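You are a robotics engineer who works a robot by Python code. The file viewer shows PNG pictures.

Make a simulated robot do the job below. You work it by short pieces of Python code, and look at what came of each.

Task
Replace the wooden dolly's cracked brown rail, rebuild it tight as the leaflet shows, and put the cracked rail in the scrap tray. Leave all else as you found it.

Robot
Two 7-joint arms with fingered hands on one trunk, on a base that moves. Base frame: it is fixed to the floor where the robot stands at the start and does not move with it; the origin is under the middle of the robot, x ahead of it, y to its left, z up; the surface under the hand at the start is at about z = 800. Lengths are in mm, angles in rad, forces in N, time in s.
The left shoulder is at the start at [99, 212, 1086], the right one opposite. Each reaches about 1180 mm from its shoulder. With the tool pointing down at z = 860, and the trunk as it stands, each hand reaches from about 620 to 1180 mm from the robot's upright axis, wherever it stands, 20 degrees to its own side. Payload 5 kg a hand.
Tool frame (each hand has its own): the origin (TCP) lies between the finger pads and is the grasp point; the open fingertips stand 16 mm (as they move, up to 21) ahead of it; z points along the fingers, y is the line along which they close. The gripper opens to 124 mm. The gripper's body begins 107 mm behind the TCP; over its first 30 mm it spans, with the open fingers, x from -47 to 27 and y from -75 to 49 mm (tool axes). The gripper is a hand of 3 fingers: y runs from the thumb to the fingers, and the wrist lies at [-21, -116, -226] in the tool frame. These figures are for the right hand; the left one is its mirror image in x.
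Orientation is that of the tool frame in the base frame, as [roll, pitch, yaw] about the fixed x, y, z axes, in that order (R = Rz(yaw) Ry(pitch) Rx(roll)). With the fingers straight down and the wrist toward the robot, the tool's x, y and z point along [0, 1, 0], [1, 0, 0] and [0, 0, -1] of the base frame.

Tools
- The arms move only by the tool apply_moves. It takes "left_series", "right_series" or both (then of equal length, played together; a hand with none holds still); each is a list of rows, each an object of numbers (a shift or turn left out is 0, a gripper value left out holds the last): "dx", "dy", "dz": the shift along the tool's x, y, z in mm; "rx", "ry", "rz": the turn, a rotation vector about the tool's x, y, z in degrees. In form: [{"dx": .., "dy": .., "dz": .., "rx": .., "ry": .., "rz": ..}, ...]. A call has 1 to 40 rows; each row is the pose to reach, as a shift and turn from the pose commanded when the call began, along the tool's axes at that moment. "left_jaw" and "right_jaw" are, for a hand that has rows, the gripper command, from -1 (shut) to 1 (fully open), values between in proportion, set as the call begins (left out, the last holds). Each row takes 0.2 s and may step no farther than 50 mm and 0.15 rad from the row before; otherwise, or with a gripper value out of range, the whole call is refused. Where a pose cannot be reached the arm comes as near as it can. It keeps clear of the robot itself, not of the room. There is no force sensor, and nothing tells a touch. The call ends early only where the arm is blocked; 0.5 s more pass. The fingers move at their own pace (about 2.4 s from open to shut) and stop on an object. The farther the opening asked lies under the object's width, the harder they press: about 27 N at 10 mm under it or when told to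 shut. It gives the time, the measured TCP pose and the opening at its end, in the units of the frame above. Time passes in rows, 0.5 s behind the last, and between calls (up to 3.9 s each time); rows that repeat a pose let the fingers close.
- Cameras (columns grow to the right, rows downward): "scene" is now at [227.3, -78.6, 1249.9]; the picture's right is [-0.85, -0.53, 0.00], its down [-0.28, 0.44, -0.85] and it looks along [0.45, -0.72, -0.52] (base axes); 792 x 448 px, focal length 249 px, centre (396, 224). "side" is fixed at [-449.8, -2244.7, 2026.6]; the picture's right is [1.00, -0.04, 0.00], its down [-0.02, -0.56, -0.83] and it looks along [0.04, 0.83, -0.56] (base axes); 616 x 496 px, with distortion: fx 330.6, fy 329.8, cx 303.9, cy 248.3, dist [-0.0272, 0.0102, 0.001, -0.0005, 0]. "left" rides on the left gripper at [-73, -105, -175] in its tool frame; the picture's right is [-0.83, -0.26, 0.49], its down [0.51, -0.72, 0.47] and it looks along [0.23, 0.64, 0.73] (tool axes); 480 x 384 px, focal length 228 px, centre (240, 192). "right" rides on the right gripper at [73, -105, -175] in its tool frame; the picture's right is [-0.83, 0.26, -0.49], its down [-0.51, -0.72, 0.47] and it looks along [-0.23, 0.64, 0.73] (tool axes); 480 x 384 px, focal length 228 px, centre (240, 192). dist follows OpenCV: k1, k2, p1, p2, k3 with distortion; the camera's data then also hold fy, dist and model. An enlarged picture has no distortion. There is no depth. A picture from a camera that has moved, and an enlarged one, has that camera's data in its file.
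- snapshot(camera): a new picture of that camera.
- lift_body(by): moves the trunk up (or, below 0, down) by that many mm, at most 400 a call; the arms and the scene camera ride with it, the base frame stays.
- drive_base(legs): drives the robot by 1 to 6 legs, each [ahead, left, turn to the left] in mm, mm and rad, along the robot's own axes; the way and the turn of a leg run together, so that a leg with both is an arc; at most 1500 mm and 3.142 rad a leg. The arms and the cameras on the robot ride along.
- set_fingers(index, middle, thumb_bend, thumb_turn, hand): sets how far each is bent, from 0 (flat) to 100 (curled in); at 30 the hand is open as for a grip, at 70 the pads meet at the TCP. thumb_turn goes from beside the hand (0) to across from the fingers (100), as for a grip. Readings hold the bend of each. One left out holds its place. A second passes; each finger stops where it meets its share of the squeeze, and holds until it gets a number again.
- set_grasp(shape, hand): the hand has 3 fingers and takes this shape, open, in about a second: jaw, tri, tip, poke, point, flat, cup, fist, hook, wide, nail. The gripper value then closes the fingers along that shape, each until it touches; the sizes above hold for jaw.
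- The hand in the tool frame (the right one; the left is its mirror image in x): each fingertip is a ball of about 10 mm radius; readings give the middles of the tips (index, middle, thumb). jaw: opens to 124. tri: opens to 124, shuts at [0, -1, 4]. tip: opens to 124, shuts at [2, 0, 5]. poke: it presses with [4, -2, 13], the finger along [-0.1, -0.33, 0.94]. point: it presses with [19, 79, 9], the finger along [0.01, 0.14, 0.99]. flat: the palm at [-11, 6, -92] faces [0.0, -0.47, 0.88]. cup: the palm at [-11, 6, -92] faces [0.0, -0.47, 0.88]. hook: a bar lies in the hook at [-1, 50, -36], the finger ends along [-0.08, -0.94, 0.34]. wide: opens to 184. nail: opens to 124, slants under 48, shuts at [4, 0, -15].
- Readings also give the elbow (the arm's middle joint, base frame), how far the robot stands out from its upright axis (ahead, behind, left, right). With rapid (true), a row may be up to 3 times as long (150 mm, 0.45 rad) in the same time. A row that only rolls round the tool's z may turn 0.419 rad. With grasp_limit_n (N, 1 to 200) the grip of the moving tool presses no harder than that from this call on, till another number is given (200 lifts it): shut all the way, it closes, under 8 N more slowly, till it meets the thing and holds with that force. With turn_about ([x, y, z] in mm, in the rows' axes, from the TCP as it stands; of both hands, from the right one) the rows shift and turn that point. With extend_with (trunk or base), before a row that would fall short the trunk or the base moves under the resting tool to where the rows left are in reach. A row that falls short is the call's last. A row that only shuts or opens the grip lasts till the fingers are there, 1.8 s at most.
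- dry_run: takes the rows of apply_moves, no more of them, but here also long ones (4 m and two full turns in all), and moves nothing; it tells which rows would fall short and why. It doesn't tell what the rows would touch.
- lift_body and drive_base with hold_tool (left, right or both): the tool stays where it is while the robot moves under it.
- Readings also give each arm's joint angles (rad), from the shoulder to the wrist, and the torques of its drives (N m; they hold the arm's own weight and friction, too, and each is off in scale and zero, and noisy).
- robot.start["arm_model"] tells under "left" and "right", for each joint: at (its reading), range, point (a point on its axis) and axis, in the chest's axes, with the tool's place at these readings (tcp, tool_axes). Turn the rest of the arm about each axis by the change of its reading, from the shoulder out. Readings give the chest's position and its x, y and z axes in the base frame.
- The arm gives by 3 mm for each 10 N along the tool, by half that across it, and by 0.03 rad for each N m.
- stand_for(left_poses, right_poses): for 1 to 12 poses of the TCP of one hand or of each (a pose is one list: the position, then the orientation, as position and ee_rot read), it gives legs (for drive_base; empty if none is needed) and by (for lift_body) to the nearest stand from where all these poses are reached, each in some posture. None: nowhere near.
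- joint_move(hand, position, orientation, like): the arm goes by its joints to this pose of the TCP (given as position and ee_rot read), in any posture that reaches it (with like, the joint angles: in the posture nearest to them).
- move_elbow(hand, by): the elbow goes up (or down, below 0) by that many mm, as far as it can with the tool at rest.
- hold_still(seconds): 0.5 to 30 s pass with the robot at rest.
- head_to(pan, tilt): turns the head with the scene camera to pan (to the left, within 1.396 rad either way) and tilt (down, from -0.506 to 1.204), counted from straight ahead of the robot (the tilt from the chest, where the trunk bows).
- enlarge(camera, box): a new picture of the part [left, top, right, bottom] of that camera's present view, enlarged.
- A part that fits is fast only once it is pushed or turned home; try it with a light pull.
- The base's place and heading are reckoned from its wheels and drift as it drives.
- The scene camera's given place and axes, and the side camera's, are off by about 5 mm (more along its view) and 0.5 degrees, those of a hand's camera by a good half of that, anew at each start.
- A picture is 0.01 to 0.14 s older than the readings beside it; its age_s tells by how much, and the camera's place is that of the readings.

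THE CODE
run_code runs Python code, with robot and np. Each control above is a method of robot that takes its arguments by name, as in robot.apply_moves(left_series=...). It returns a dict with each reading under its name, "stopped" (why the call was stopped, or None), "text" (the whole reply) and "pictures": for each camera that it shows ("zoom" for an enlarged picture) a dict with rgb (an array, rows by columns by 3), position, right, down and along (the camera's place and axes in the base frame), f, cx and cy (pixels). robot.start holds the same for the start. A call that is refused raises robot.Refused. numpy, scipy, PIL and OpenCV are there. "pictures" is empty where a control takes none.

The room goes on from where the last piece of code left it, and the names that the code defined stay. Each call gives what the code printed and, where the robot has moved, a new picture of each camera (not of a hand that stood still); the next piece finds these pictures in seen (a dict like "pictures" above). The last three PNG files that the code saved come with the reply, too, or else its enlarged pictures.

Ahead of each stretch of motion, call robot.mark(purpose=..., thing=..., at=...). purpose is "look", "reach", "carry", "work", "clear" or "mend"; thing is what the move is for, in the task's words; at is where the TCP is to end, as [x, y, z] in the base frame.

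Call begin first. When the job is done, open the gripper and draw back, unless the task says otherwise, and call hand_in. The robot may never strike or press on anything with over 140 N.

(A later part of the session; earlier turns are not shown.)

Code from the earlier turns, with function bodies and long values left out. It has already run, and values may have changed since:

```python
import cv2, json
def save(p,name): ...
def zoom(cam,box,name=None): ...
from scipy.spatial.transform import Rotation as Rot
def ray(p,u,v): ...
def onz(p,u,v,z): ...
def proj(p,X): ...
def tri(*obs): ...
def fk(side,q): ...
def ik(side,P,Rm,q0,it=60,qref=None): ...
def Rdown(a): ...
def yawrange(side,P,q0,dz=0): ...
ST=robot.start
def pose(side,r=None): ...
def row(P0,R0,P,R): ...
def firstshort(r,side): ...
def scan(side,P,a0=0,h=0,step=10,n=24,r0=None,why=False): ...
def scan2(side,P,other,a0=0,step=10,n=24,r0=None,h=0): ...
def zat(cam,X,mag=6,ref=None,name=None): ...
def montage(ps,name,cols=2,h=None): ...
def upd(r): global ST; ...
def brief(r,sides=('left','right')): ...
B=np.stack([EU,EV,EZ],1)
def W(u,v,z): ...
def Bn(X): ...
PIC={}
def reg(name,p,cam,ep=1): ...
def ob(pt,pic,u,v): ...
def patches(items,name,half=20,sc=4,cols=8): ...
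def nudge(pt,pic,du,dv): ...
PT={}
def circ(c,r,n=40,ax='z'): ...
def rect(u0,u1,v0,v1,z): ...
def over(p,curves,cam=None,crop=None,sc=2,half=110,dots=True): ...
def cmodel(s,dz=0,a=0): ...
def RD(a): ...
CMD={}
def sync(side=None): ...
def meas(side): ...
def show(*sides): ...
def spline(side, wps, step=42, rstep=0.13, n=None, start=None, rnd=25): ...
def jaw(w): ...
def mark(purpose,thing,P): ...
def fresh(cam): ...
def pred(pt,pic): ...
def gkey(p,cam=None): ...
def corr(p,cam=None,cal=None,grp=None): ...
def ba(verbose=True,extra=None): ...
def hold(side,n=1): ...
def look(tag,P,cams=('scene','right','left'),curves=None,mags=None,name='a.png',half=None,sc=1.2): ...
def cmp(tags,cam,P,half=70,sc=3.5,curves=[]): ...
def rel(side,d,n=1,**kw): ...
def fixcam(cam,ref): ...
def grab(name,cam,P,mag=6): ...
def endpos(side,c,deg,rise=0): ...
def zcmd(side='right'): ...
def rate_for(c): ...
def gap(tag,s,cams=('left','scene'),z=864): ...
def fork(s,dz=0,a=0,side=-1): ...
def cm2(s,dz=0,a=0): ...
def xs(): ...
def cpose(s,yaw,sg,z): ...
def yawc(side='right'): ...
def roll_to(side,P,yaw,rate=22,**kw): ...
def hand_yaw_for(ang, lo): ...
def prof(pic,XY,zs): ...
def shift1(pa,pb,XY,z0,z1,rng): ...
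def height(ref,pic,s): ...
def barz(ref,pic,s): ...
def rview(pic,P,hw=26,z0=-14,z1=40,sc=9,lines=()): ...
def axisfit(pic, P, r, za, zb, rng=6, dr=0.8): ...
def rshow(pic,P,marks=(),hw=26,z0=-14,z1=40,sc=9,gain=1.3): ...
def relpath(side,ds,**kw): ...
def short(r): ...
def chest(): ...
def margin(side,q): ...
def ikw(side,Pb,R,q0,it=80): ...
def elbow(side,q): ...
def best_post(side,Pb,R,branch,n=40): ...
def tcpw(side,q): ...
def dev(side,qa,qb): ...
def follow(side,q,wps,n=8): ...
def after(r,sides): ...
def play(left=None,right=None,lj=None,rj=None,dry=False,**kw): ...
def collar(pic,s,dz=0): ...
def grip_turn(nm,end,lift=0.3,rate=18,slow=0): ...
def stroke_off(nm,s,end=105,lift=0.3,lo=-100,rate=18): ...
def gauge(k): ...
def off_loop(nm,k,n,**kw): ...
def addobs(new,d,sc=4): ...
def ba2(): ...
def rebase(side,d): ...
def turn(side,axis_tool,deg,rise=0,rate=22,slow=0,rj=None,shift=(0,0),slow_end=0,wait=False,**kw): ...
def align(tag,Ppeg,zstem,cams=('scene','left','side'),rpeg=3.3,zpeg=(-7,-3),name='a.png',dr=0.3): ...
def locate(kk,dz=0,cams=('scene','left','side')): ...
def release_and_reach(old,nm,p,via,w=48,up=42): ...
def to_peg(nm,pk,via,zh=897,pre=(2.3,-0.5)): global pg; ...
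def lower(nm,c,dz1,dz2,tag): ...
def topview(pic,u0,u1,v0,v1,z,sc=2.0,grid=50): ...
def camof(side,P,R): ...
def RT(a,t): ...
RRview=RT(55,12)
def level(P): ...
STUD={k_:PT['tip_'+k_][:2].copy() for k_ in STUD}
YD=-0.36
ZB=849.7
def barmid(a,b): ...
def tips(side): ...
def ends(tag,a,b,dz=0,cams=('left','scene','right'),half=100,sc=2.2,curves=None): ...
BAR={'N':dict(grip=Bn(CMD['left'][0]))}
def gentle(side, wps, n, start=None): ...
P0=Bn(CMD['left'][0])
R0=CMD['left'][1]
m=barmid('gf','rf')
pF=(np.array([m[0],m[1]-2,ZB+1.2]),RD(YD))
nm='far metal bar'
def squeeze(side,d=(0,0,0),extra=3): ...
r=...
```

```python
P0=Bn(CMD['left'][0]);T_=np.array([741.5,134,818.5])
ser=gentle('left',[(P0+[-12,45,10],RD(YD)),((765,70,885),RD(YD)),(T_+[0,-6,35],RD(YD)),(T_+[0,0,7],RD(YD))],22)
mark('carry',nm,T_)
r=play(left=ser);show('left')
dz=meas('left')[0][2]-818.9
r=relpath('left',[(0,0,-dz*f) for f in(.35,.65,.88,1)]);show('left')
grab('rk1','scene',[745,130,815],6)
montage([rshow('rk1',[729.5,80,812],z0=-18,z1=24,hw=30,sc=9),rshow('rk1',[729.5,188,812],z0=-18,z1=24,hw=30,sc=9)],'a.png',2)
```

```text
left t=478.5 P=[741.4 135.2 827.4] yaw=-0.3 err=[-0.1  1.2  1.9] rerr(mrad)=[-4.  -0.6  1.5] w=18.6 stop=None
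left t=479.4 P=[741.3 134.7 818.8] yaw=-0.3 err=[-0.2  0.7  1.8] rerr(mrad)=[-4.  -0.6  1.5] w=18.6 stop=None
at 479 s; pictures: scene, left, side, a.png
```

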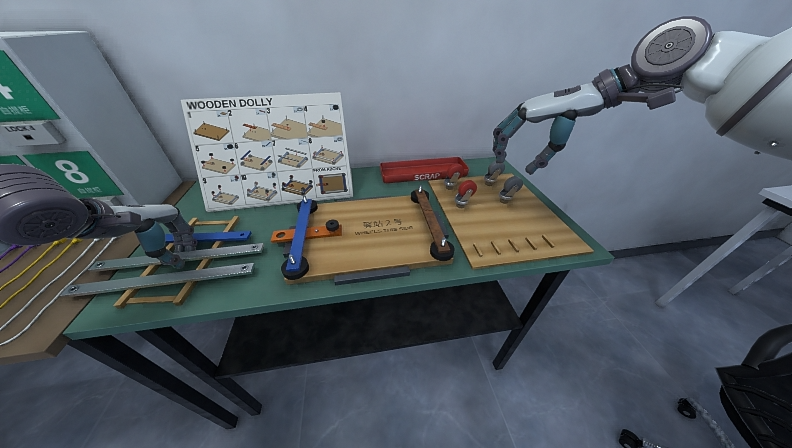

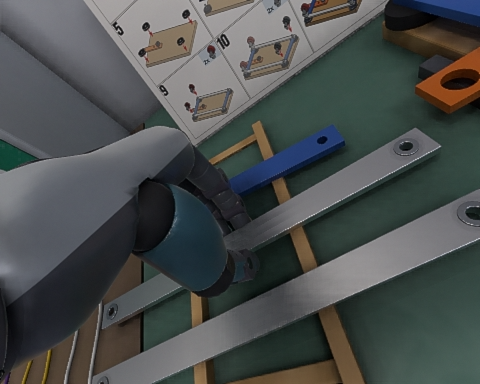

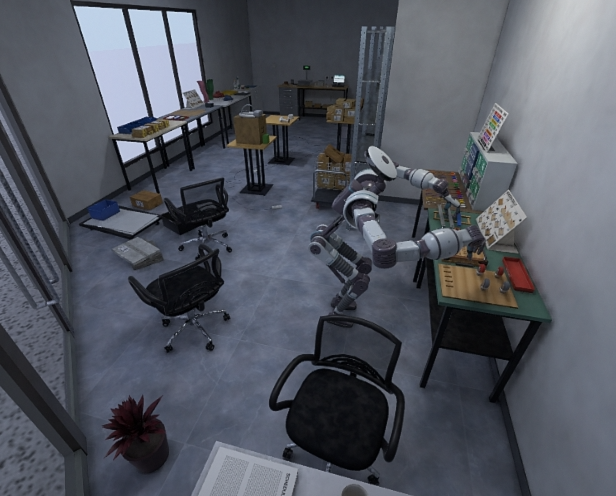

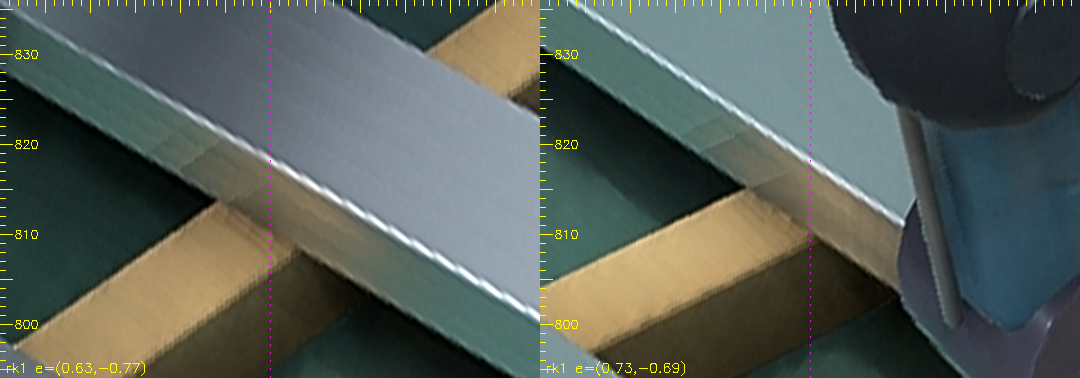

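```python
print(PT['r1a'],PT['r5b'],PT['pbNL'])
BAR['F']['rack']=Bn(CMD['left'][0]);BAR['F']['rackmeas']=meas('left')[0]
P0=Bn(CMD['left'][0]);R0=CMD['left'][1]
mark('clear',nm,P0+[0,0,28])
r=play(left=hold('left')+[(W(*(P0+[0,0,z])),R0) for z in(10,28)],lj=jaw(38))
YB=-5.94;pB=(Bn(W(805.2,129.5,817.6)-RD(YB)[:,0]*2),RD(YB))
m=barmid('gn','gf');YR=90+YD;pR=(Bn(W(m[0],m[1],842.7)+RD(YR)[:,0]*3),RD(YR))
l=spline('left',[(pB[0]+[-25,0,36],RD(-4)),(pB[0]+[0,0,24],RD(YB)),pB],step=18)
r_=spline('right',[(pR[0]+[0,-45,95],RT(80,3)),(pR[0]+[0,0,35],RD(YR)),pR],step=36)
n=max(len(l),len(r_))
l=spline('left',[(pB[0]+[-25,0,36],RD(-4)),(pB[0]+[0,0,24],RD(YB)),pB],n=n)
mark('reach','cracked brown rail and spare blue rail',pR[0])
r=play(left=l,right=r_,rj=jaw(42));show();print(tips('left'),tips('right'))
def box(c,yaw,L,z,w=12):
    R=B.T@RD(yaw);return np.array([np.array([c[0],c[1],z])+R[:,0]*a+R[:,1]*b for a,b in[(-L,-w),(L,-w),(L,w),(-L,w),(-L,-w)]])
T=[]
for c,P,cv in[('left',[805.2,129.5,818],[box((805.2,129.5),YB,125,818.7)]),('right',[*m,841],[box(m,YR,125,841.6)])]:
    grab('rr_'+c,c,P,2.2);T.append(over('rr_'+c,cv,sc=1.5))
montage(T,'a.png',2)
```

```text
[ 634.3 -536.5  815. ] [ 634.  -721.4  815.1] [ 608.9 -508.9  807.5]
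left t=483.7 P=[804.9 126.6 818.9] yaw=-5.8 err=[-0.1 -1.   1.3] rerr(mrad)=[-0.8  1.7  2.9] w=39.1 stop=None
right t=483.7 P=[ 760.8 -452.   843.7] yaw=89.6 err=[ 0.6 -1.2  1. ] rerr(mrad)=[-3.6  4.  -1.3] w=41.8 stop=None
[[833.  116.  813.4]
 [835.2 138.6 814. ]
 [776.2 130.2 815.2]] [[ 752.  -420.2  837.9]
 [ 776.9 -422.   838.1]
 [ 760.9 -484.2  839.5]]
at 484 s; pictures: scene, right, left, side, a.png
```

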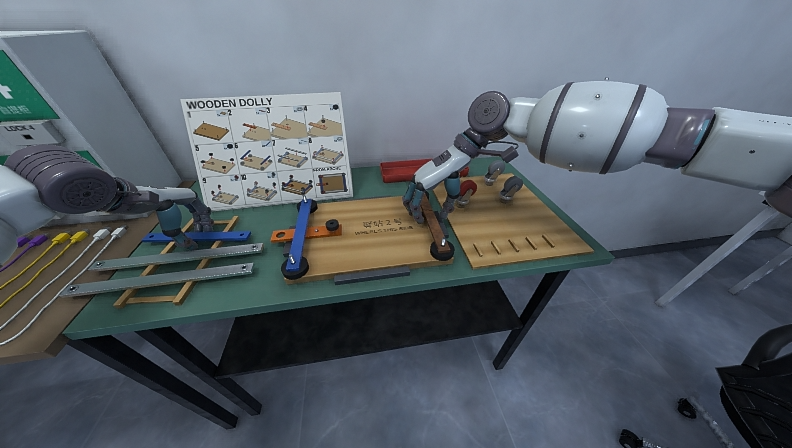

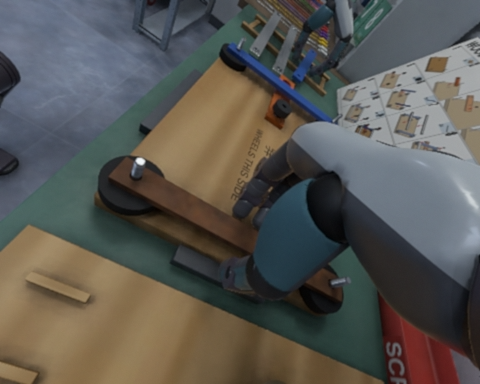

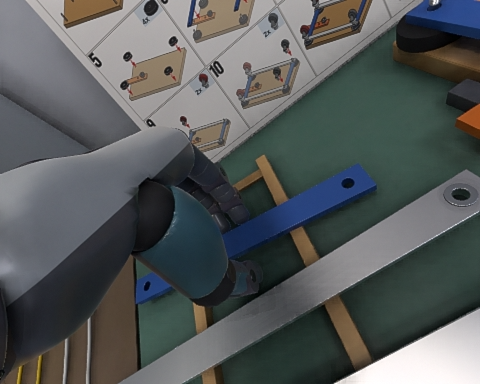

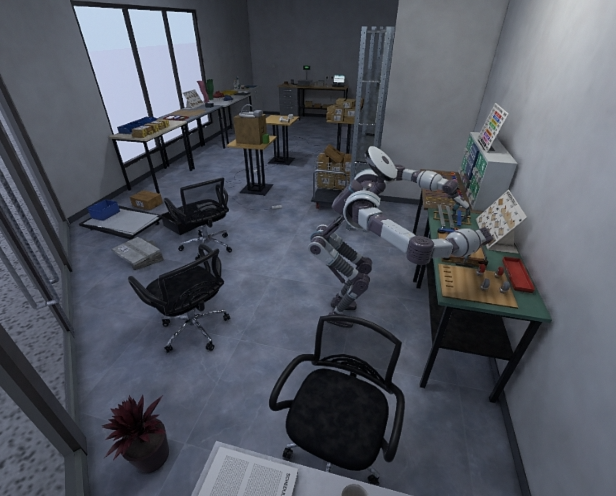

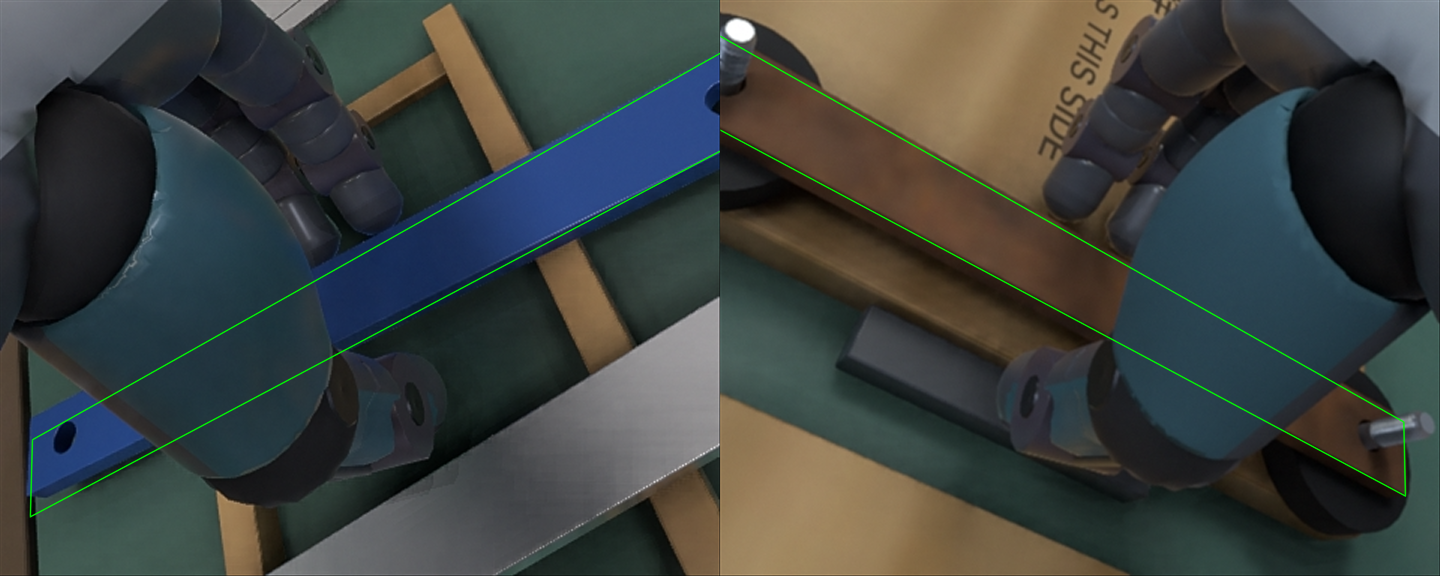

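```python
grab('bh_L','left',[822,238,818.7],5);grab('bh_R','left',[795,20,818.7],5);grab('rack_s3','scene',[745,110,818],3.2)
montage([topview('bh_L',800,850,213,263,818.7,sc=8,grid=10),topview('bh_R',770,820,-5,45,818.7,sc=8,grid=10)],'a.png',2)
montage([topview('rack_s3',620,860,-60,330,818.7,sc=3,grid=20)],'b.png',1)
```

```text
at 484 s; pictures: a.png, b.png
```

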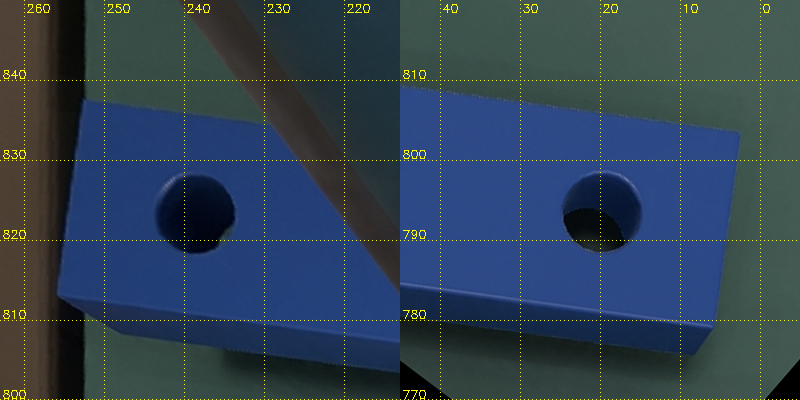

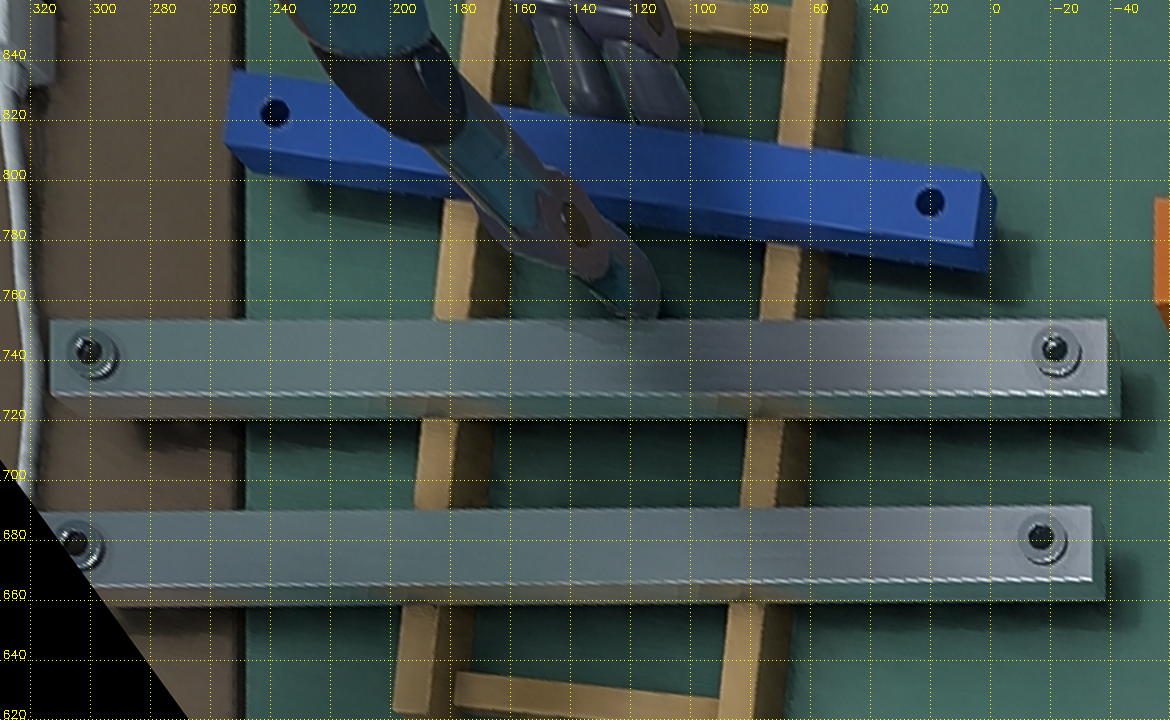

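```python
YB=-7.85;pB=(Bn(W(808.4,129.8,817.6)-RD(YB)[:,0]*2),RD(YB))
Pr,Rr_=CMD['right']
mark('reach','cracked brown rail and spare blue rail',Bn(Pr))
play(left=[(W(*pB[0]),pB[1])]*2,right=[(Pr+W(0,0.8,-0.5),Rr_)]*2,lj=jaw(34),rj=jaw(34))
r=play(left=hold('left',3),right=hold('right',3),lj=-1,rj=-1);show();print(r['left_fingertips'],r['right_fingertips'])
RAIL=dict(brown_grip=meas('right')[0],blue_grip=meas('left')[0])
if 16<r['right_gripper_width']<25:
    nm='cracked brown rail';mark('carry',nm,Bn(CMD['right'][0])+[0,0,40])
    r=relpath('right',[(0,0,z) for z in(2,6,12,19,26,32,37,40)]);show('right')
    ends('br1','gn','gf',dz=5,cams=('right','scene'),half=130,sc=1.8)
```

```text
left t=486.1 P=[807.6 127.9 819.6] yaw=-7.8 err=[-0.6  0.   2. ] rerr(mrad)=[0.4 2.6 1.2] w=20.2 stop=None
right t=486.1 P=[ 761.6 -450.8  843.9] yaw=89.5 err=[ 1.4 -0.9  1.7] rerr(mrad)=[-1.6  4.  -2.3] w=20.2 stop=None
[[-9.5, 19.5, 5.5], [15.7, 18.7, 4.0], [-0.9, -21.0, 3.9]] [[9.1, 19.7, 4.5], [-16.4, 21.1, 3.8], [-0.2, -19.5, 3.2]]
right t=488.3 P=[ 759.7 -450.3  882.1] yaw=89.5 err=[-0.6 -0.3 -0.1] rerr(mrad)=[-3.6  4.  -2.3] w=20.0 stop=None
at 488 s; pictures: scene, right, left, side, a.png
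```

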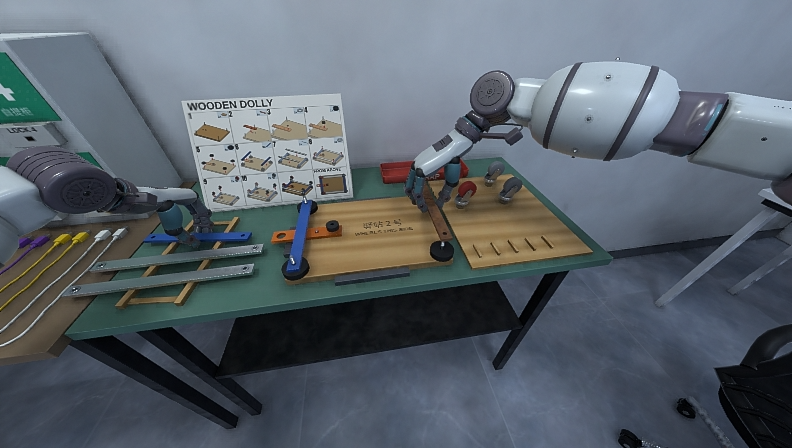

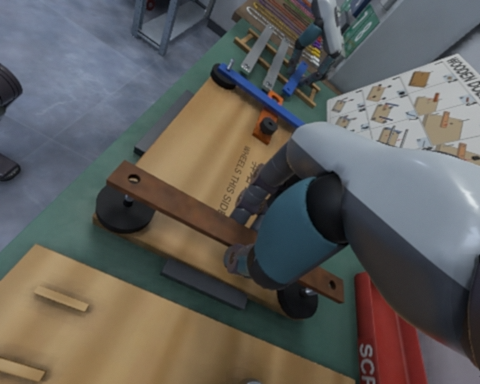

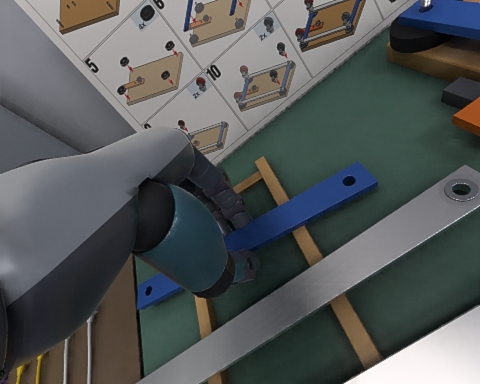

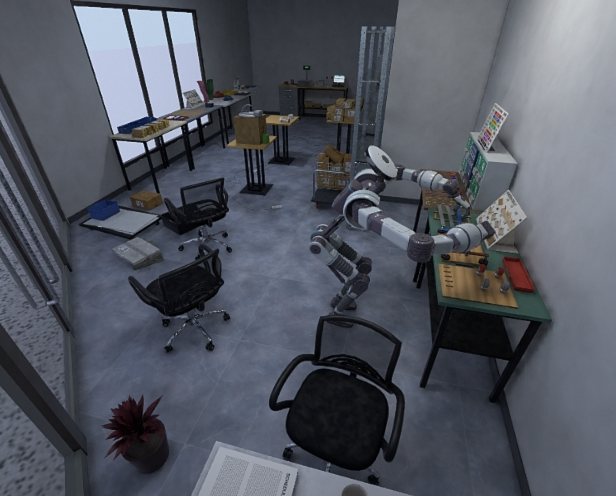

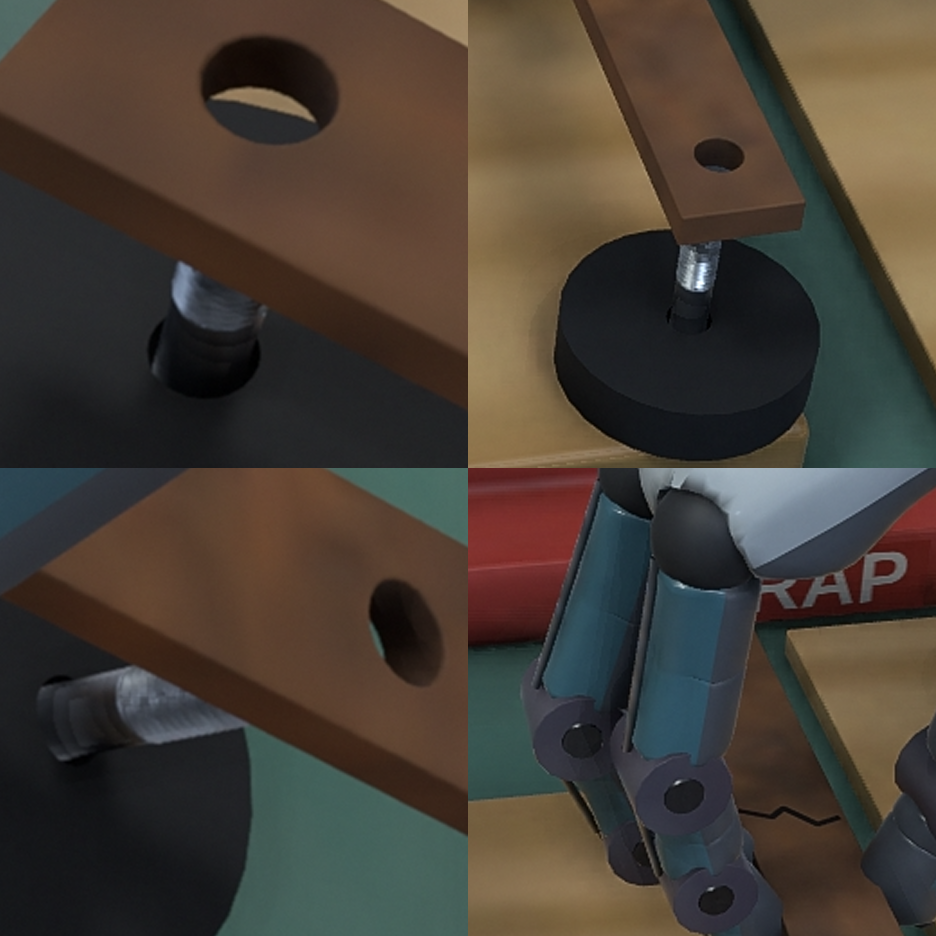

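```python
Pr=Bn(CMD['right'][0]);Pl=Bn(CMD['left'][0])
TR=np.array([659.5,-651.8,824.3]);YL=-90+YD
pH=(Bn(W(m[0],m[1],879.5)-RD(YL)[:,0]*2),RD(YL))
r_=gentle('right',[(Pr+[-8,-12,32],RD(88)),((700,-570,920),RD(45)),(TR+[0,8,60],RD(2)),(TR+[0,0,9],RD(0))],30)
l=gentle('left',[(Pl+[0,0,28],RD(YB)),((795,40,900),RD(-18)),((772,-330,908),RD(-74)),(pH[0]+[0,12,16],RD(YL)),pH],30)
for ser in(l,r_): print(max(np.linalg.norm(a[0]-b[0]) for a,b in zip(ser,ser[1:])),max(Rot.from_matrix(a[1].T@b[1]).magnitude() for a,b in zip(ser,ser[1:])))
play(left=l,right=r_,dry=True)
```

```text
34.01425843494052 0.08719829203885328
18.08533068138499 0.1265537032089124
30 rows: every row is in reach
left fingertips at the last pose, as now bent (base frame): [[586.0, -665.0, 875.0], [608.0, -673.0, 876.0], [605.0, -630.0, 877.0]]
right fingertips at the last pose, as now bent (base frame): [[468.0, -811.0, 828.0], [462.0, -835.0, 829.0], [428.0, -808.0, 830.0]]
at 488 s; pictures: scene, side
```

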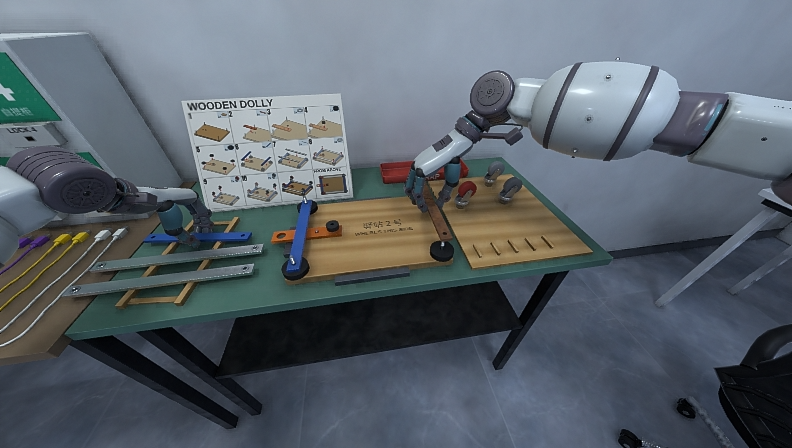

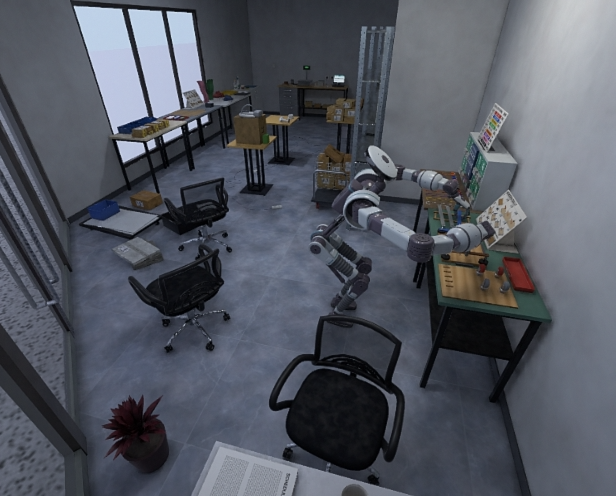

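```python
mark('carry','cracked brown rail and spare blue rail',TR)
r=play(left=l,right=r_);show();print(r['left_joint angles'],Bn(r['left_elbow']),r['right_joint angles'],Bn(r['right_elbow']))
grab('rd_s','scene',[660,-640,820],4);save(PIC['rd_s'],'b.png')
ends('bl1','gn','gf',dz=10,cams=('left','scene'),half=130,sc=1.8)
```

```text
left t=494.7 P=[ 761.1 -449.8  880.5] yaw=-90.5 err=[-0.1  0.9  1. ] rerr(mrad)=[-1.6 -3.  -1.7] w=20.3 stop=None
right t=494.7 P=[ 660.8 -652.3  833.5] yaw=0.1 err=[ 1.3 -0.5  0.2] rerr(mrad)=[1.  1.6 2.2] w=19.7 stop=None
[2.03, 0.305, -1.278, 1.508, 1.644, -1.204, -0.431] [ 580.7   50.9 1014.2] [2.454, 1.447, -1.899, 2.225, 1.047, -1.049, 0.918] [ 206.  -951.8 1096.4]
at 495 s; pictures: scene, right, left, side, b.png, a.png
```

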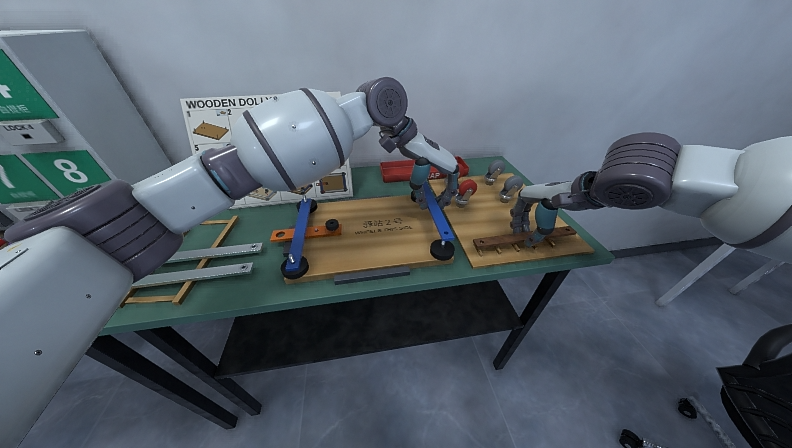

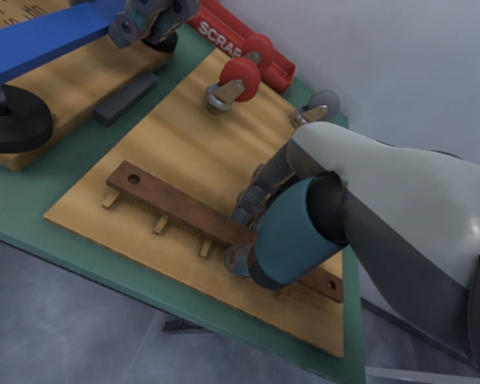

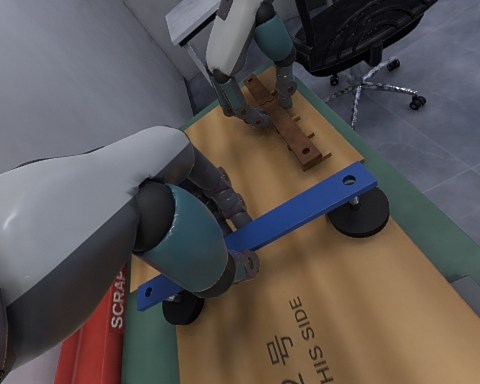

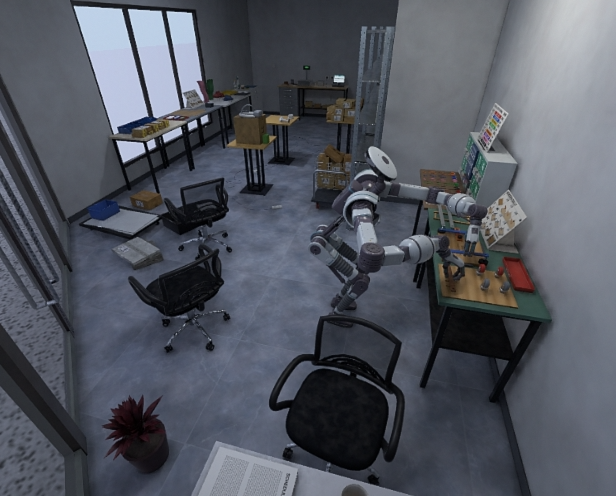

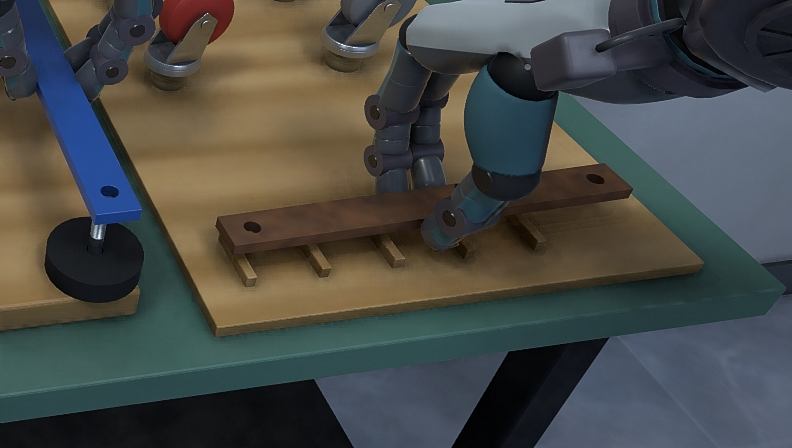

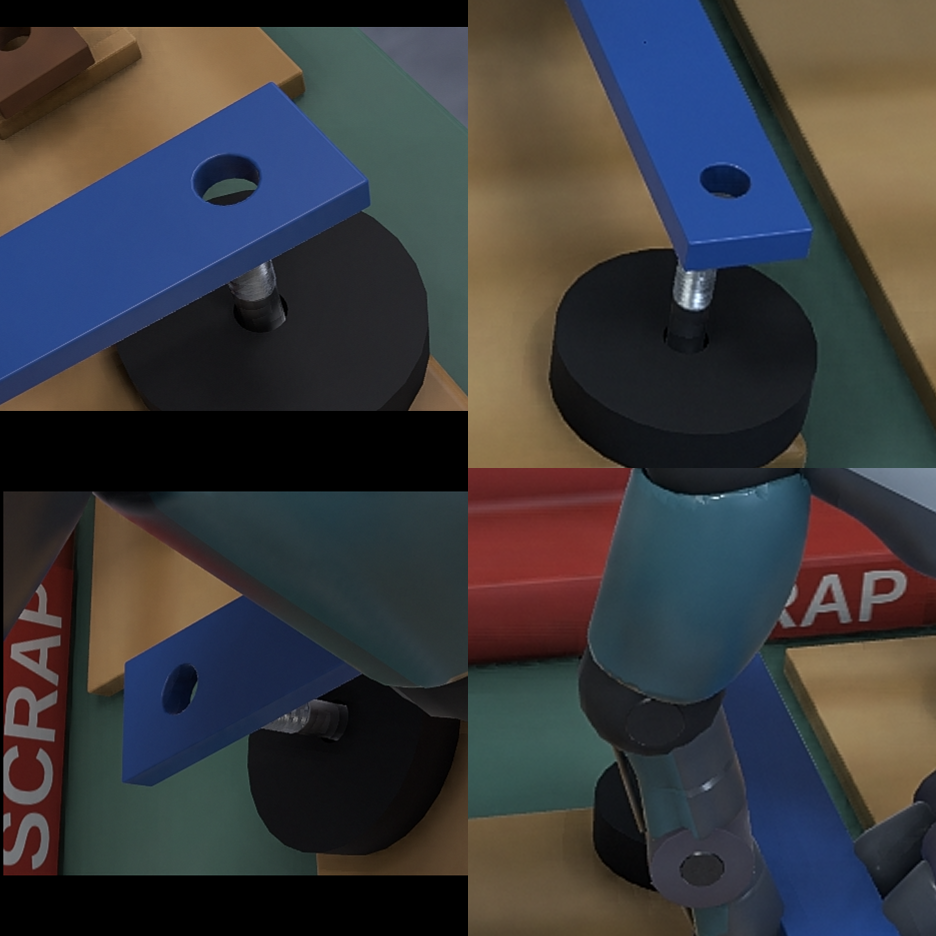

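```python
nm='cracked brown rail';mark('carry',nm,TR)
r=relpath('right',[(-0.5,0,-4),(-0.8,0,-7),(-0.8,0,-8.6)]);show('right')
RAIL['brown_rest']=(Bn(CMD['right'][0]),meas('right')[0])
PRview=(745,-665,985)
P0=Bn(CMD['right'][0]);R0=CMD['right'][1]
mark('clear',nm,PRview)
ser=hold('right')+[(W(*(P0+[0,0,14])),R0)]
ser+=spline('right',[(P0+[5,0,70],RT(8,0)),(P0+[35,-5,135],RT(35,7)),(PRview,RRview)],start=ser[-1])
r=play(right=ser,rj=jaw(38));show()
ends('bl2','gn','gf',dz=10,cams=('left','scene','right'),half=130,sc=1.8)
```

```text
right t=495.5 P=[ 659.6 -651.3  824.5] yaw=0.1 err=[ 0.9  0.5 -0.2] rerr(mrad)=[1.  1.6 2.2] w=19.7 stop=None
left t=499.8 P=[ 760.9 -449.9  880.5] yaw=-90.5 err=[-0.3  0.9  1. ] rerr(mrad)=[-1.6 -5.  -1.7] w=19.9 stop=None
right t=499.8 P=[ 747.3 -665.1  983.2] yaw=55.0 err=[ 2.3 -0.1 -1.8] rerr(mrad)=[ 1.1 -5.7 -0.7] w=38.8 stop=None
at 500 s; pictures: scene, right, side, a.png
```

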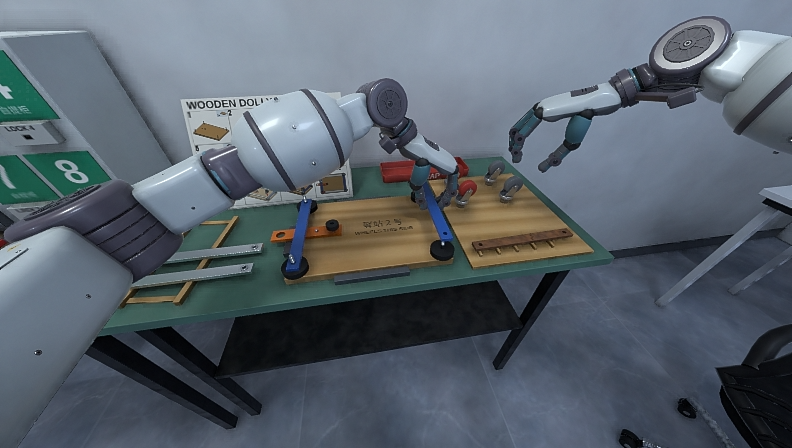

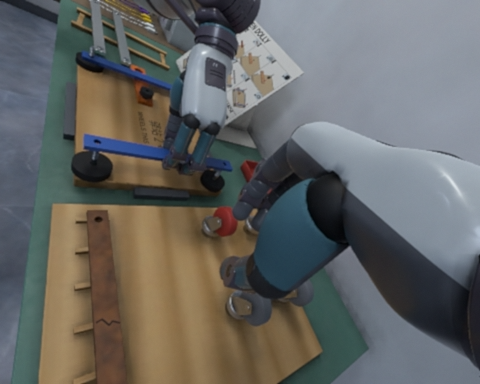

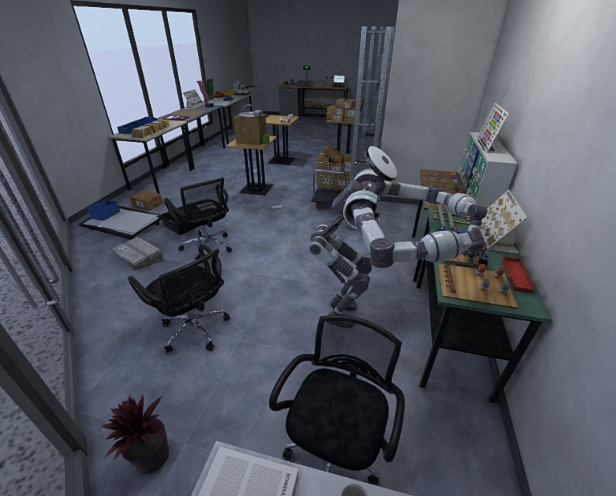

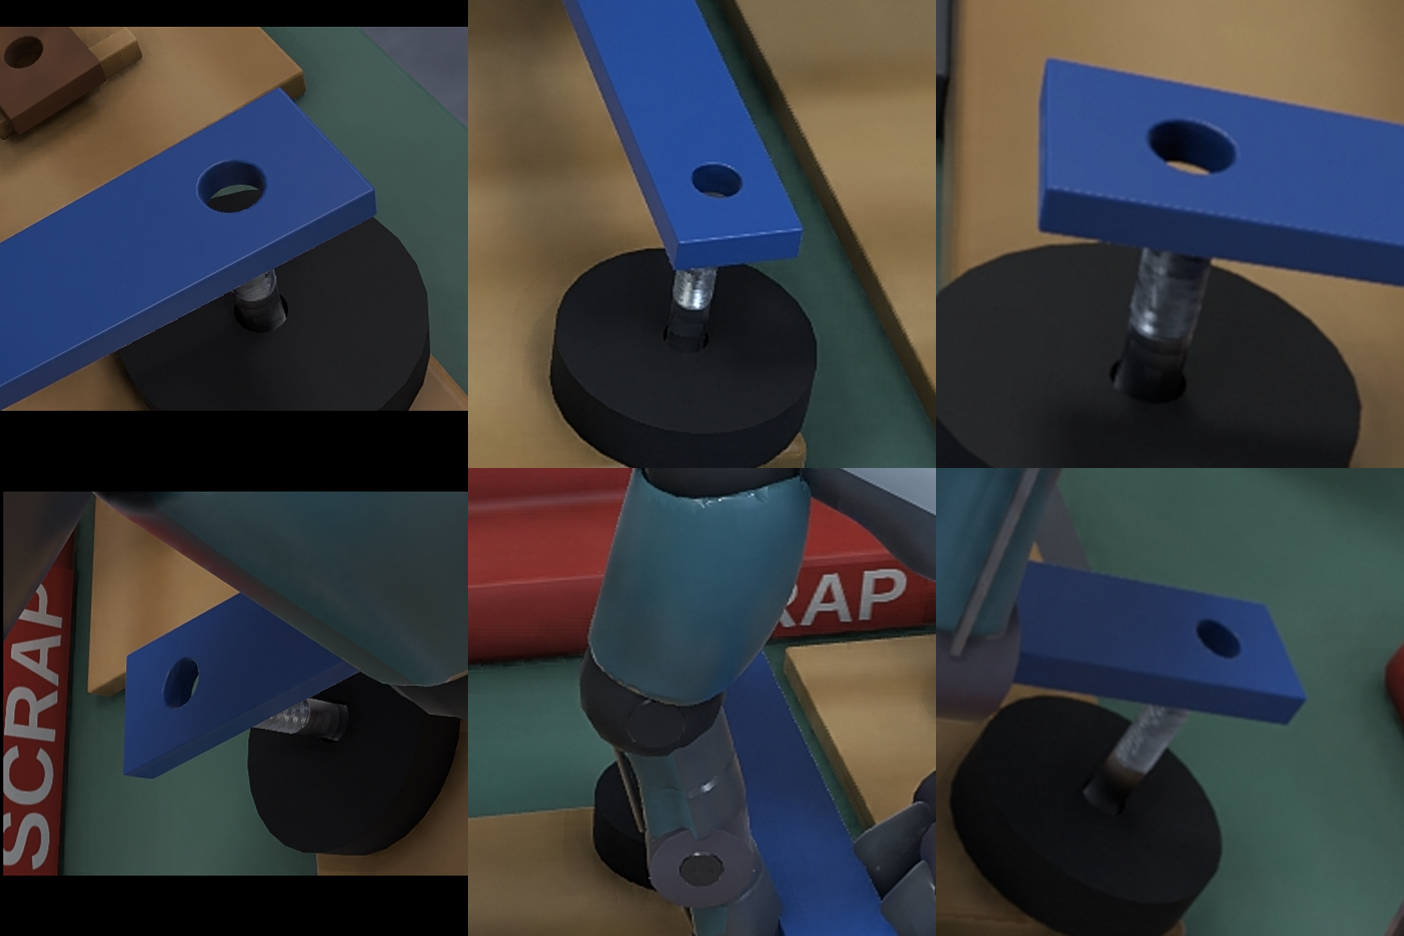

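```python
def circfit(pic,c,z,radii,rng=7,sc=8):
    R_=max(radii)+rng+2;im=topview(pic,c[0]-R_,c[0]+R_,c[1]-R_,c[1]+R_,z,sc,0).astype(np.float32)
    g=np.log(im+12);gy=cv2.GaussianBlur(cv2.Sobel(g,cv2.CV_32F,0,1),(0,0),1.6);gx=cv2.GaussianBlur(cv2.Sobel(g,cv2.CV_32F,1,0),(0,0),1.6)
    n=im.shape[0];th=np.linspace(0,2*np.pi,48,endpoint=False);o=np.arange(-rng*sc,rng*sc+1,1.0);OY,OX=np.meshgrid(o,o,indexing='ij');S=np.zeros(OY.shape)
    for r_ in radii:
        for t in th:
            mx=(R_*sc+OX+r_*sc*np.cos(t)).astype(np.float32);my=(R_*sc+OY+r_*sc*np.sin(t)).astype(np.float32)
            v=cv2.remap(gx,mx,my,cv2.INTER_LINEAR)*np.cos(t)+cv2.remap(gy,mx,my,cv2.INTER_LINEAR)*np.sin(t)
            S+=np.sqrt(np.minimum(np.linalg.norm(v,axis=2),0.8))
    i,j=np.unravel_index(np.argmax(S),S.shape);return np.array([c[0]-o[i]/sc,c[1]-o[j]/sc,z])
def holes(tag,ks,z,radii=(5.0,),cams=('left','scene','right'),skip=(),zs=(838,848),fresh_=True,rng=7,guess=None):
    T=[];out={}
    for kk in ks:
        s_=STUD[kk];A=[];b=[];zz=[]
        for c in cams:
            n=f'{tag}_{kk}_{c}'
            if fresh_: grab(n,c,[*s_,z-12],5 if c=='left' else 6)
            if (kk,c) in skip: T.append(rshow(n,[*s_,z-20],hw=22,z0=-22,z1=32,sc=8));continue
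            P=np.array([*s_,z-20.]);c1,r1,e=axisfit(n,P,3.9,zs[0],zs[1],rng=3,dr=0.3)
            g0=s_+(guess[kk] if guess else 0);X=circfit(n,g0,z,radii,rng);o=Bn(corr(PIC[n])['position']);d=np.array([-e[1],e[0]])
            t=((s_-o[:2])@d)/((X[:2]-o[:2])@d);Y=o+t*(X-o);c2=(Y[:2]-s_)@e;slope=(o[2]-z)/np.linalg.norm(s_-o[:2])
            print(f'  {kk} {c}: stud {c1:.2f} hole {c2:.2f} diff {c2-c1:.2f} e={e.round(2).tolist()} zapp {Y[2]:.1f}')
            A.append(e);b.append(c2-c1);zz.append((Y[2],d,slope))
            im=rshow(n,P,[(c1,r1,*zs)],hw=22,z0=-22,z1=32,sc=8)
            for r_ in radii:
                for p in circ(X,r_,24):
                    t=((s_-o[:2])@d)/((p[:2]-o[:2])@d);y=o+t*(p-o);cv2.circle(im,(int(round(((y[:2]-s_)@e+22)*8)),int(round((z+12-y[2])*8))),1,(0,255,0),-1)
            T.append(im)
        A=np.array(A);dd=np.linalg.lstsq(A,np.array(b),rcond=None)[0];zt=[za-sl*(dd@d) for za,d,sl in zz]
        print(kk,'hole minus stud',dd.round(2).tolist(),'res',(A@dd-b).round(2).tolist(),'z',np.round(zt,1).tolist(),'sv %.2f'%np.linalg.svd(A)[1][-1]);out[kk]=np.r_[dd,np.mean(zt)]
    montage(T,'a.png',len(cams));return out
o=holes('bl2',('gn','gf'),879.5,skip=[('gf','scene')],fresh_=False,zs=(840,846))
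```

```text
gn left: stud 1.10 hole 1.55 diff 0.45 e=[-0.95, 0.32] zapp 878.4
  gn scene: stud -0.10 hole 1.14 diff 1.24 e=[-0.4, -0.92] zapp 877.8
  gn right: stud 1.95 hole 0.22 diff -1.73 e=[0.99, -0.16] zapp 879.0
gn hole minus stud [-1.33, -0.87] res [0.54, 0.09, 0.55] z [876.4, 878.5, 879.9] sv 0.98
  gf left: stud -0.10 hole 1.74 diff 1.84 e=[-0.48, -0.88] zapp 878.4
  gf right: stud 0.40 hole 0.27 diff -0.13 e=[0.73, -0.68] zapp 881.0
gf hole minus stud [-1.41, -1.33] res [0.0, -0.0] z [878.9, 882.2] sv 0.87
at 500 s; pictures: a.png
```

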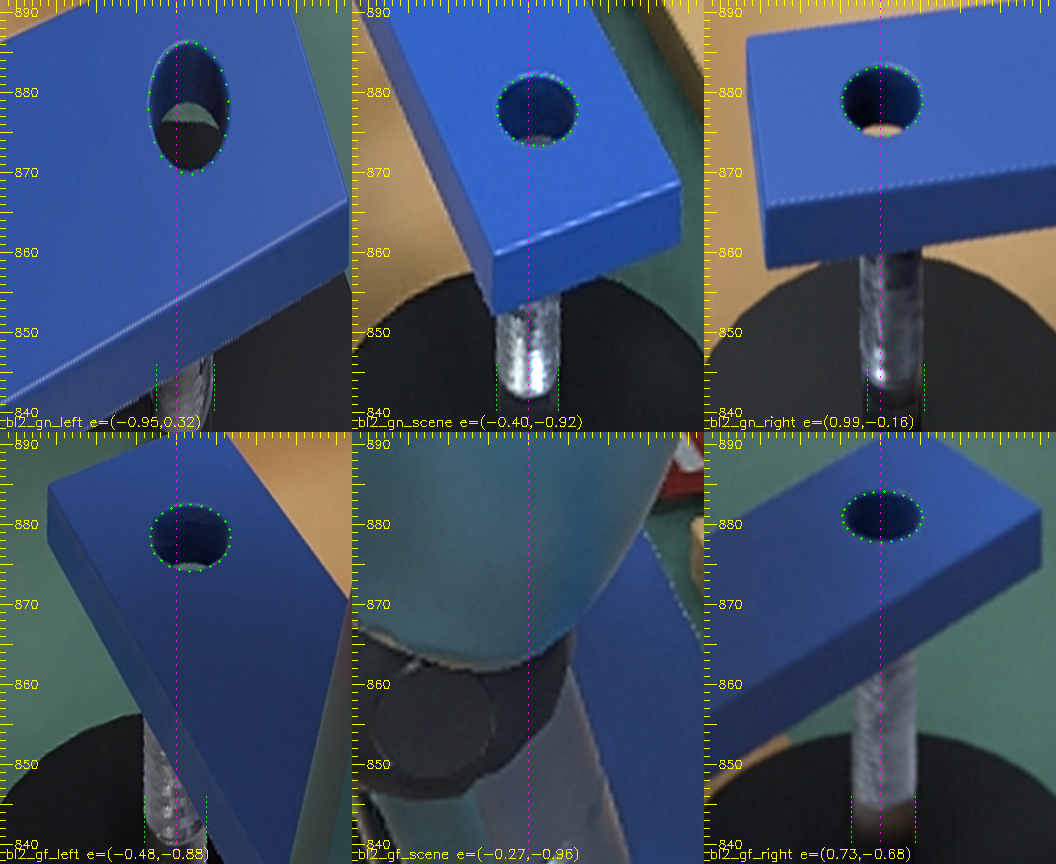

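```python
nm='spare blue rail';mark('carry',nm,Bn(CMD['left'][0])+[1.1,1.0,-38])
r=relpath('left',[(1.1,1.0,-z) for z in(2,5,8,10.5,12)]);show('left')
o=holes('bl3',('gn','gf'),867.5,skip=[('gf','scene'),('gn','left')],zs=(836,841))
```

```text
left t=501.1 P=[ 762.2 -449.3  867.6] yaw=-90.5 err=[-0.1  0.5  0.1] rerr(mrad)=[-1.6 -3.  -1.7] w=19.9 stop=None
  gn scene: stud -2.90 hole -0.62 diff 2.28 e=[-0.4, -0.92] zapp 864.5
  gn right: stud 1.30 hole 0.72 diff -0.58 e=[0.99, -0.16] zapp 867.0
gn hole minus stud [-0.92, -2.09] res [0.0, 0.0] z [864.5, 869.0] sv 0.87
  gf left: stud -0.20 hole 0.12 diff 0.32 e=[-0.49, -0.87] zapp 865.4
  gf right: stud 0.70 hole 0.16 diff -0.54 e=[0.73, -0.68] zapp 868.7
gf hole minus stud [-0.71, 0.03] res [0.0, -0.0] z [866.0, 869.1] sv 0.88
at 501 s; pictures: scene, left, side, a.png
```

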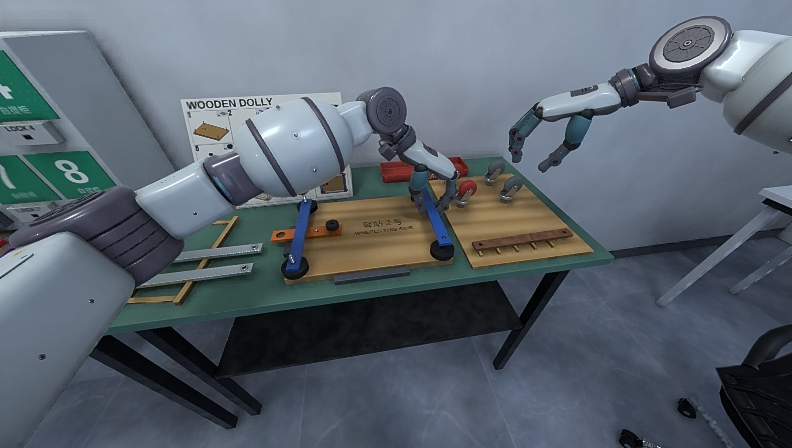

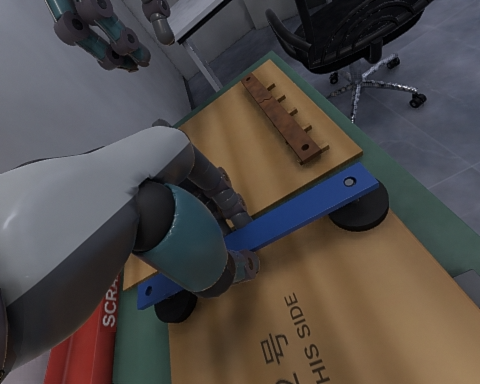

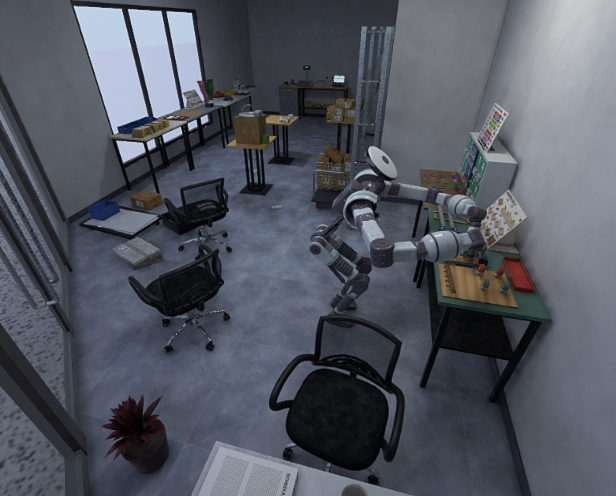

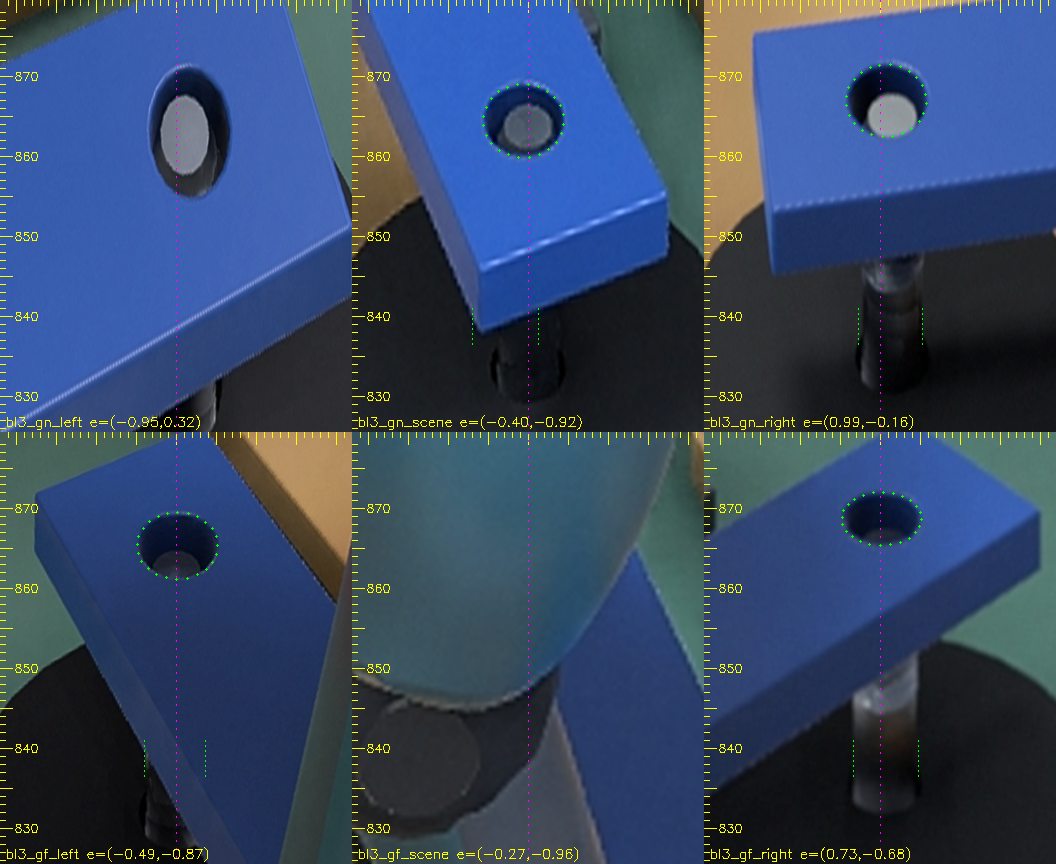

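```python
r=relpath('left',[(0.3,0,-z) for z in(4,10,16,21,24,25.5)]);show('left')
ends('bl4','gn','gf',dz=-10,cams=('left','scene','right'),half=130,sc=1.8)
```

```text
left t=502.7 P=[ 762.8 -450.7  843. ] yaw=-90.5 err=[ 0.2 -0.9  1. ] rerr(mrad)=[-1.6 -3.  -1.7] w=20.2 stop=None
at 503 s; pictures: scene, left, side, a.png
```

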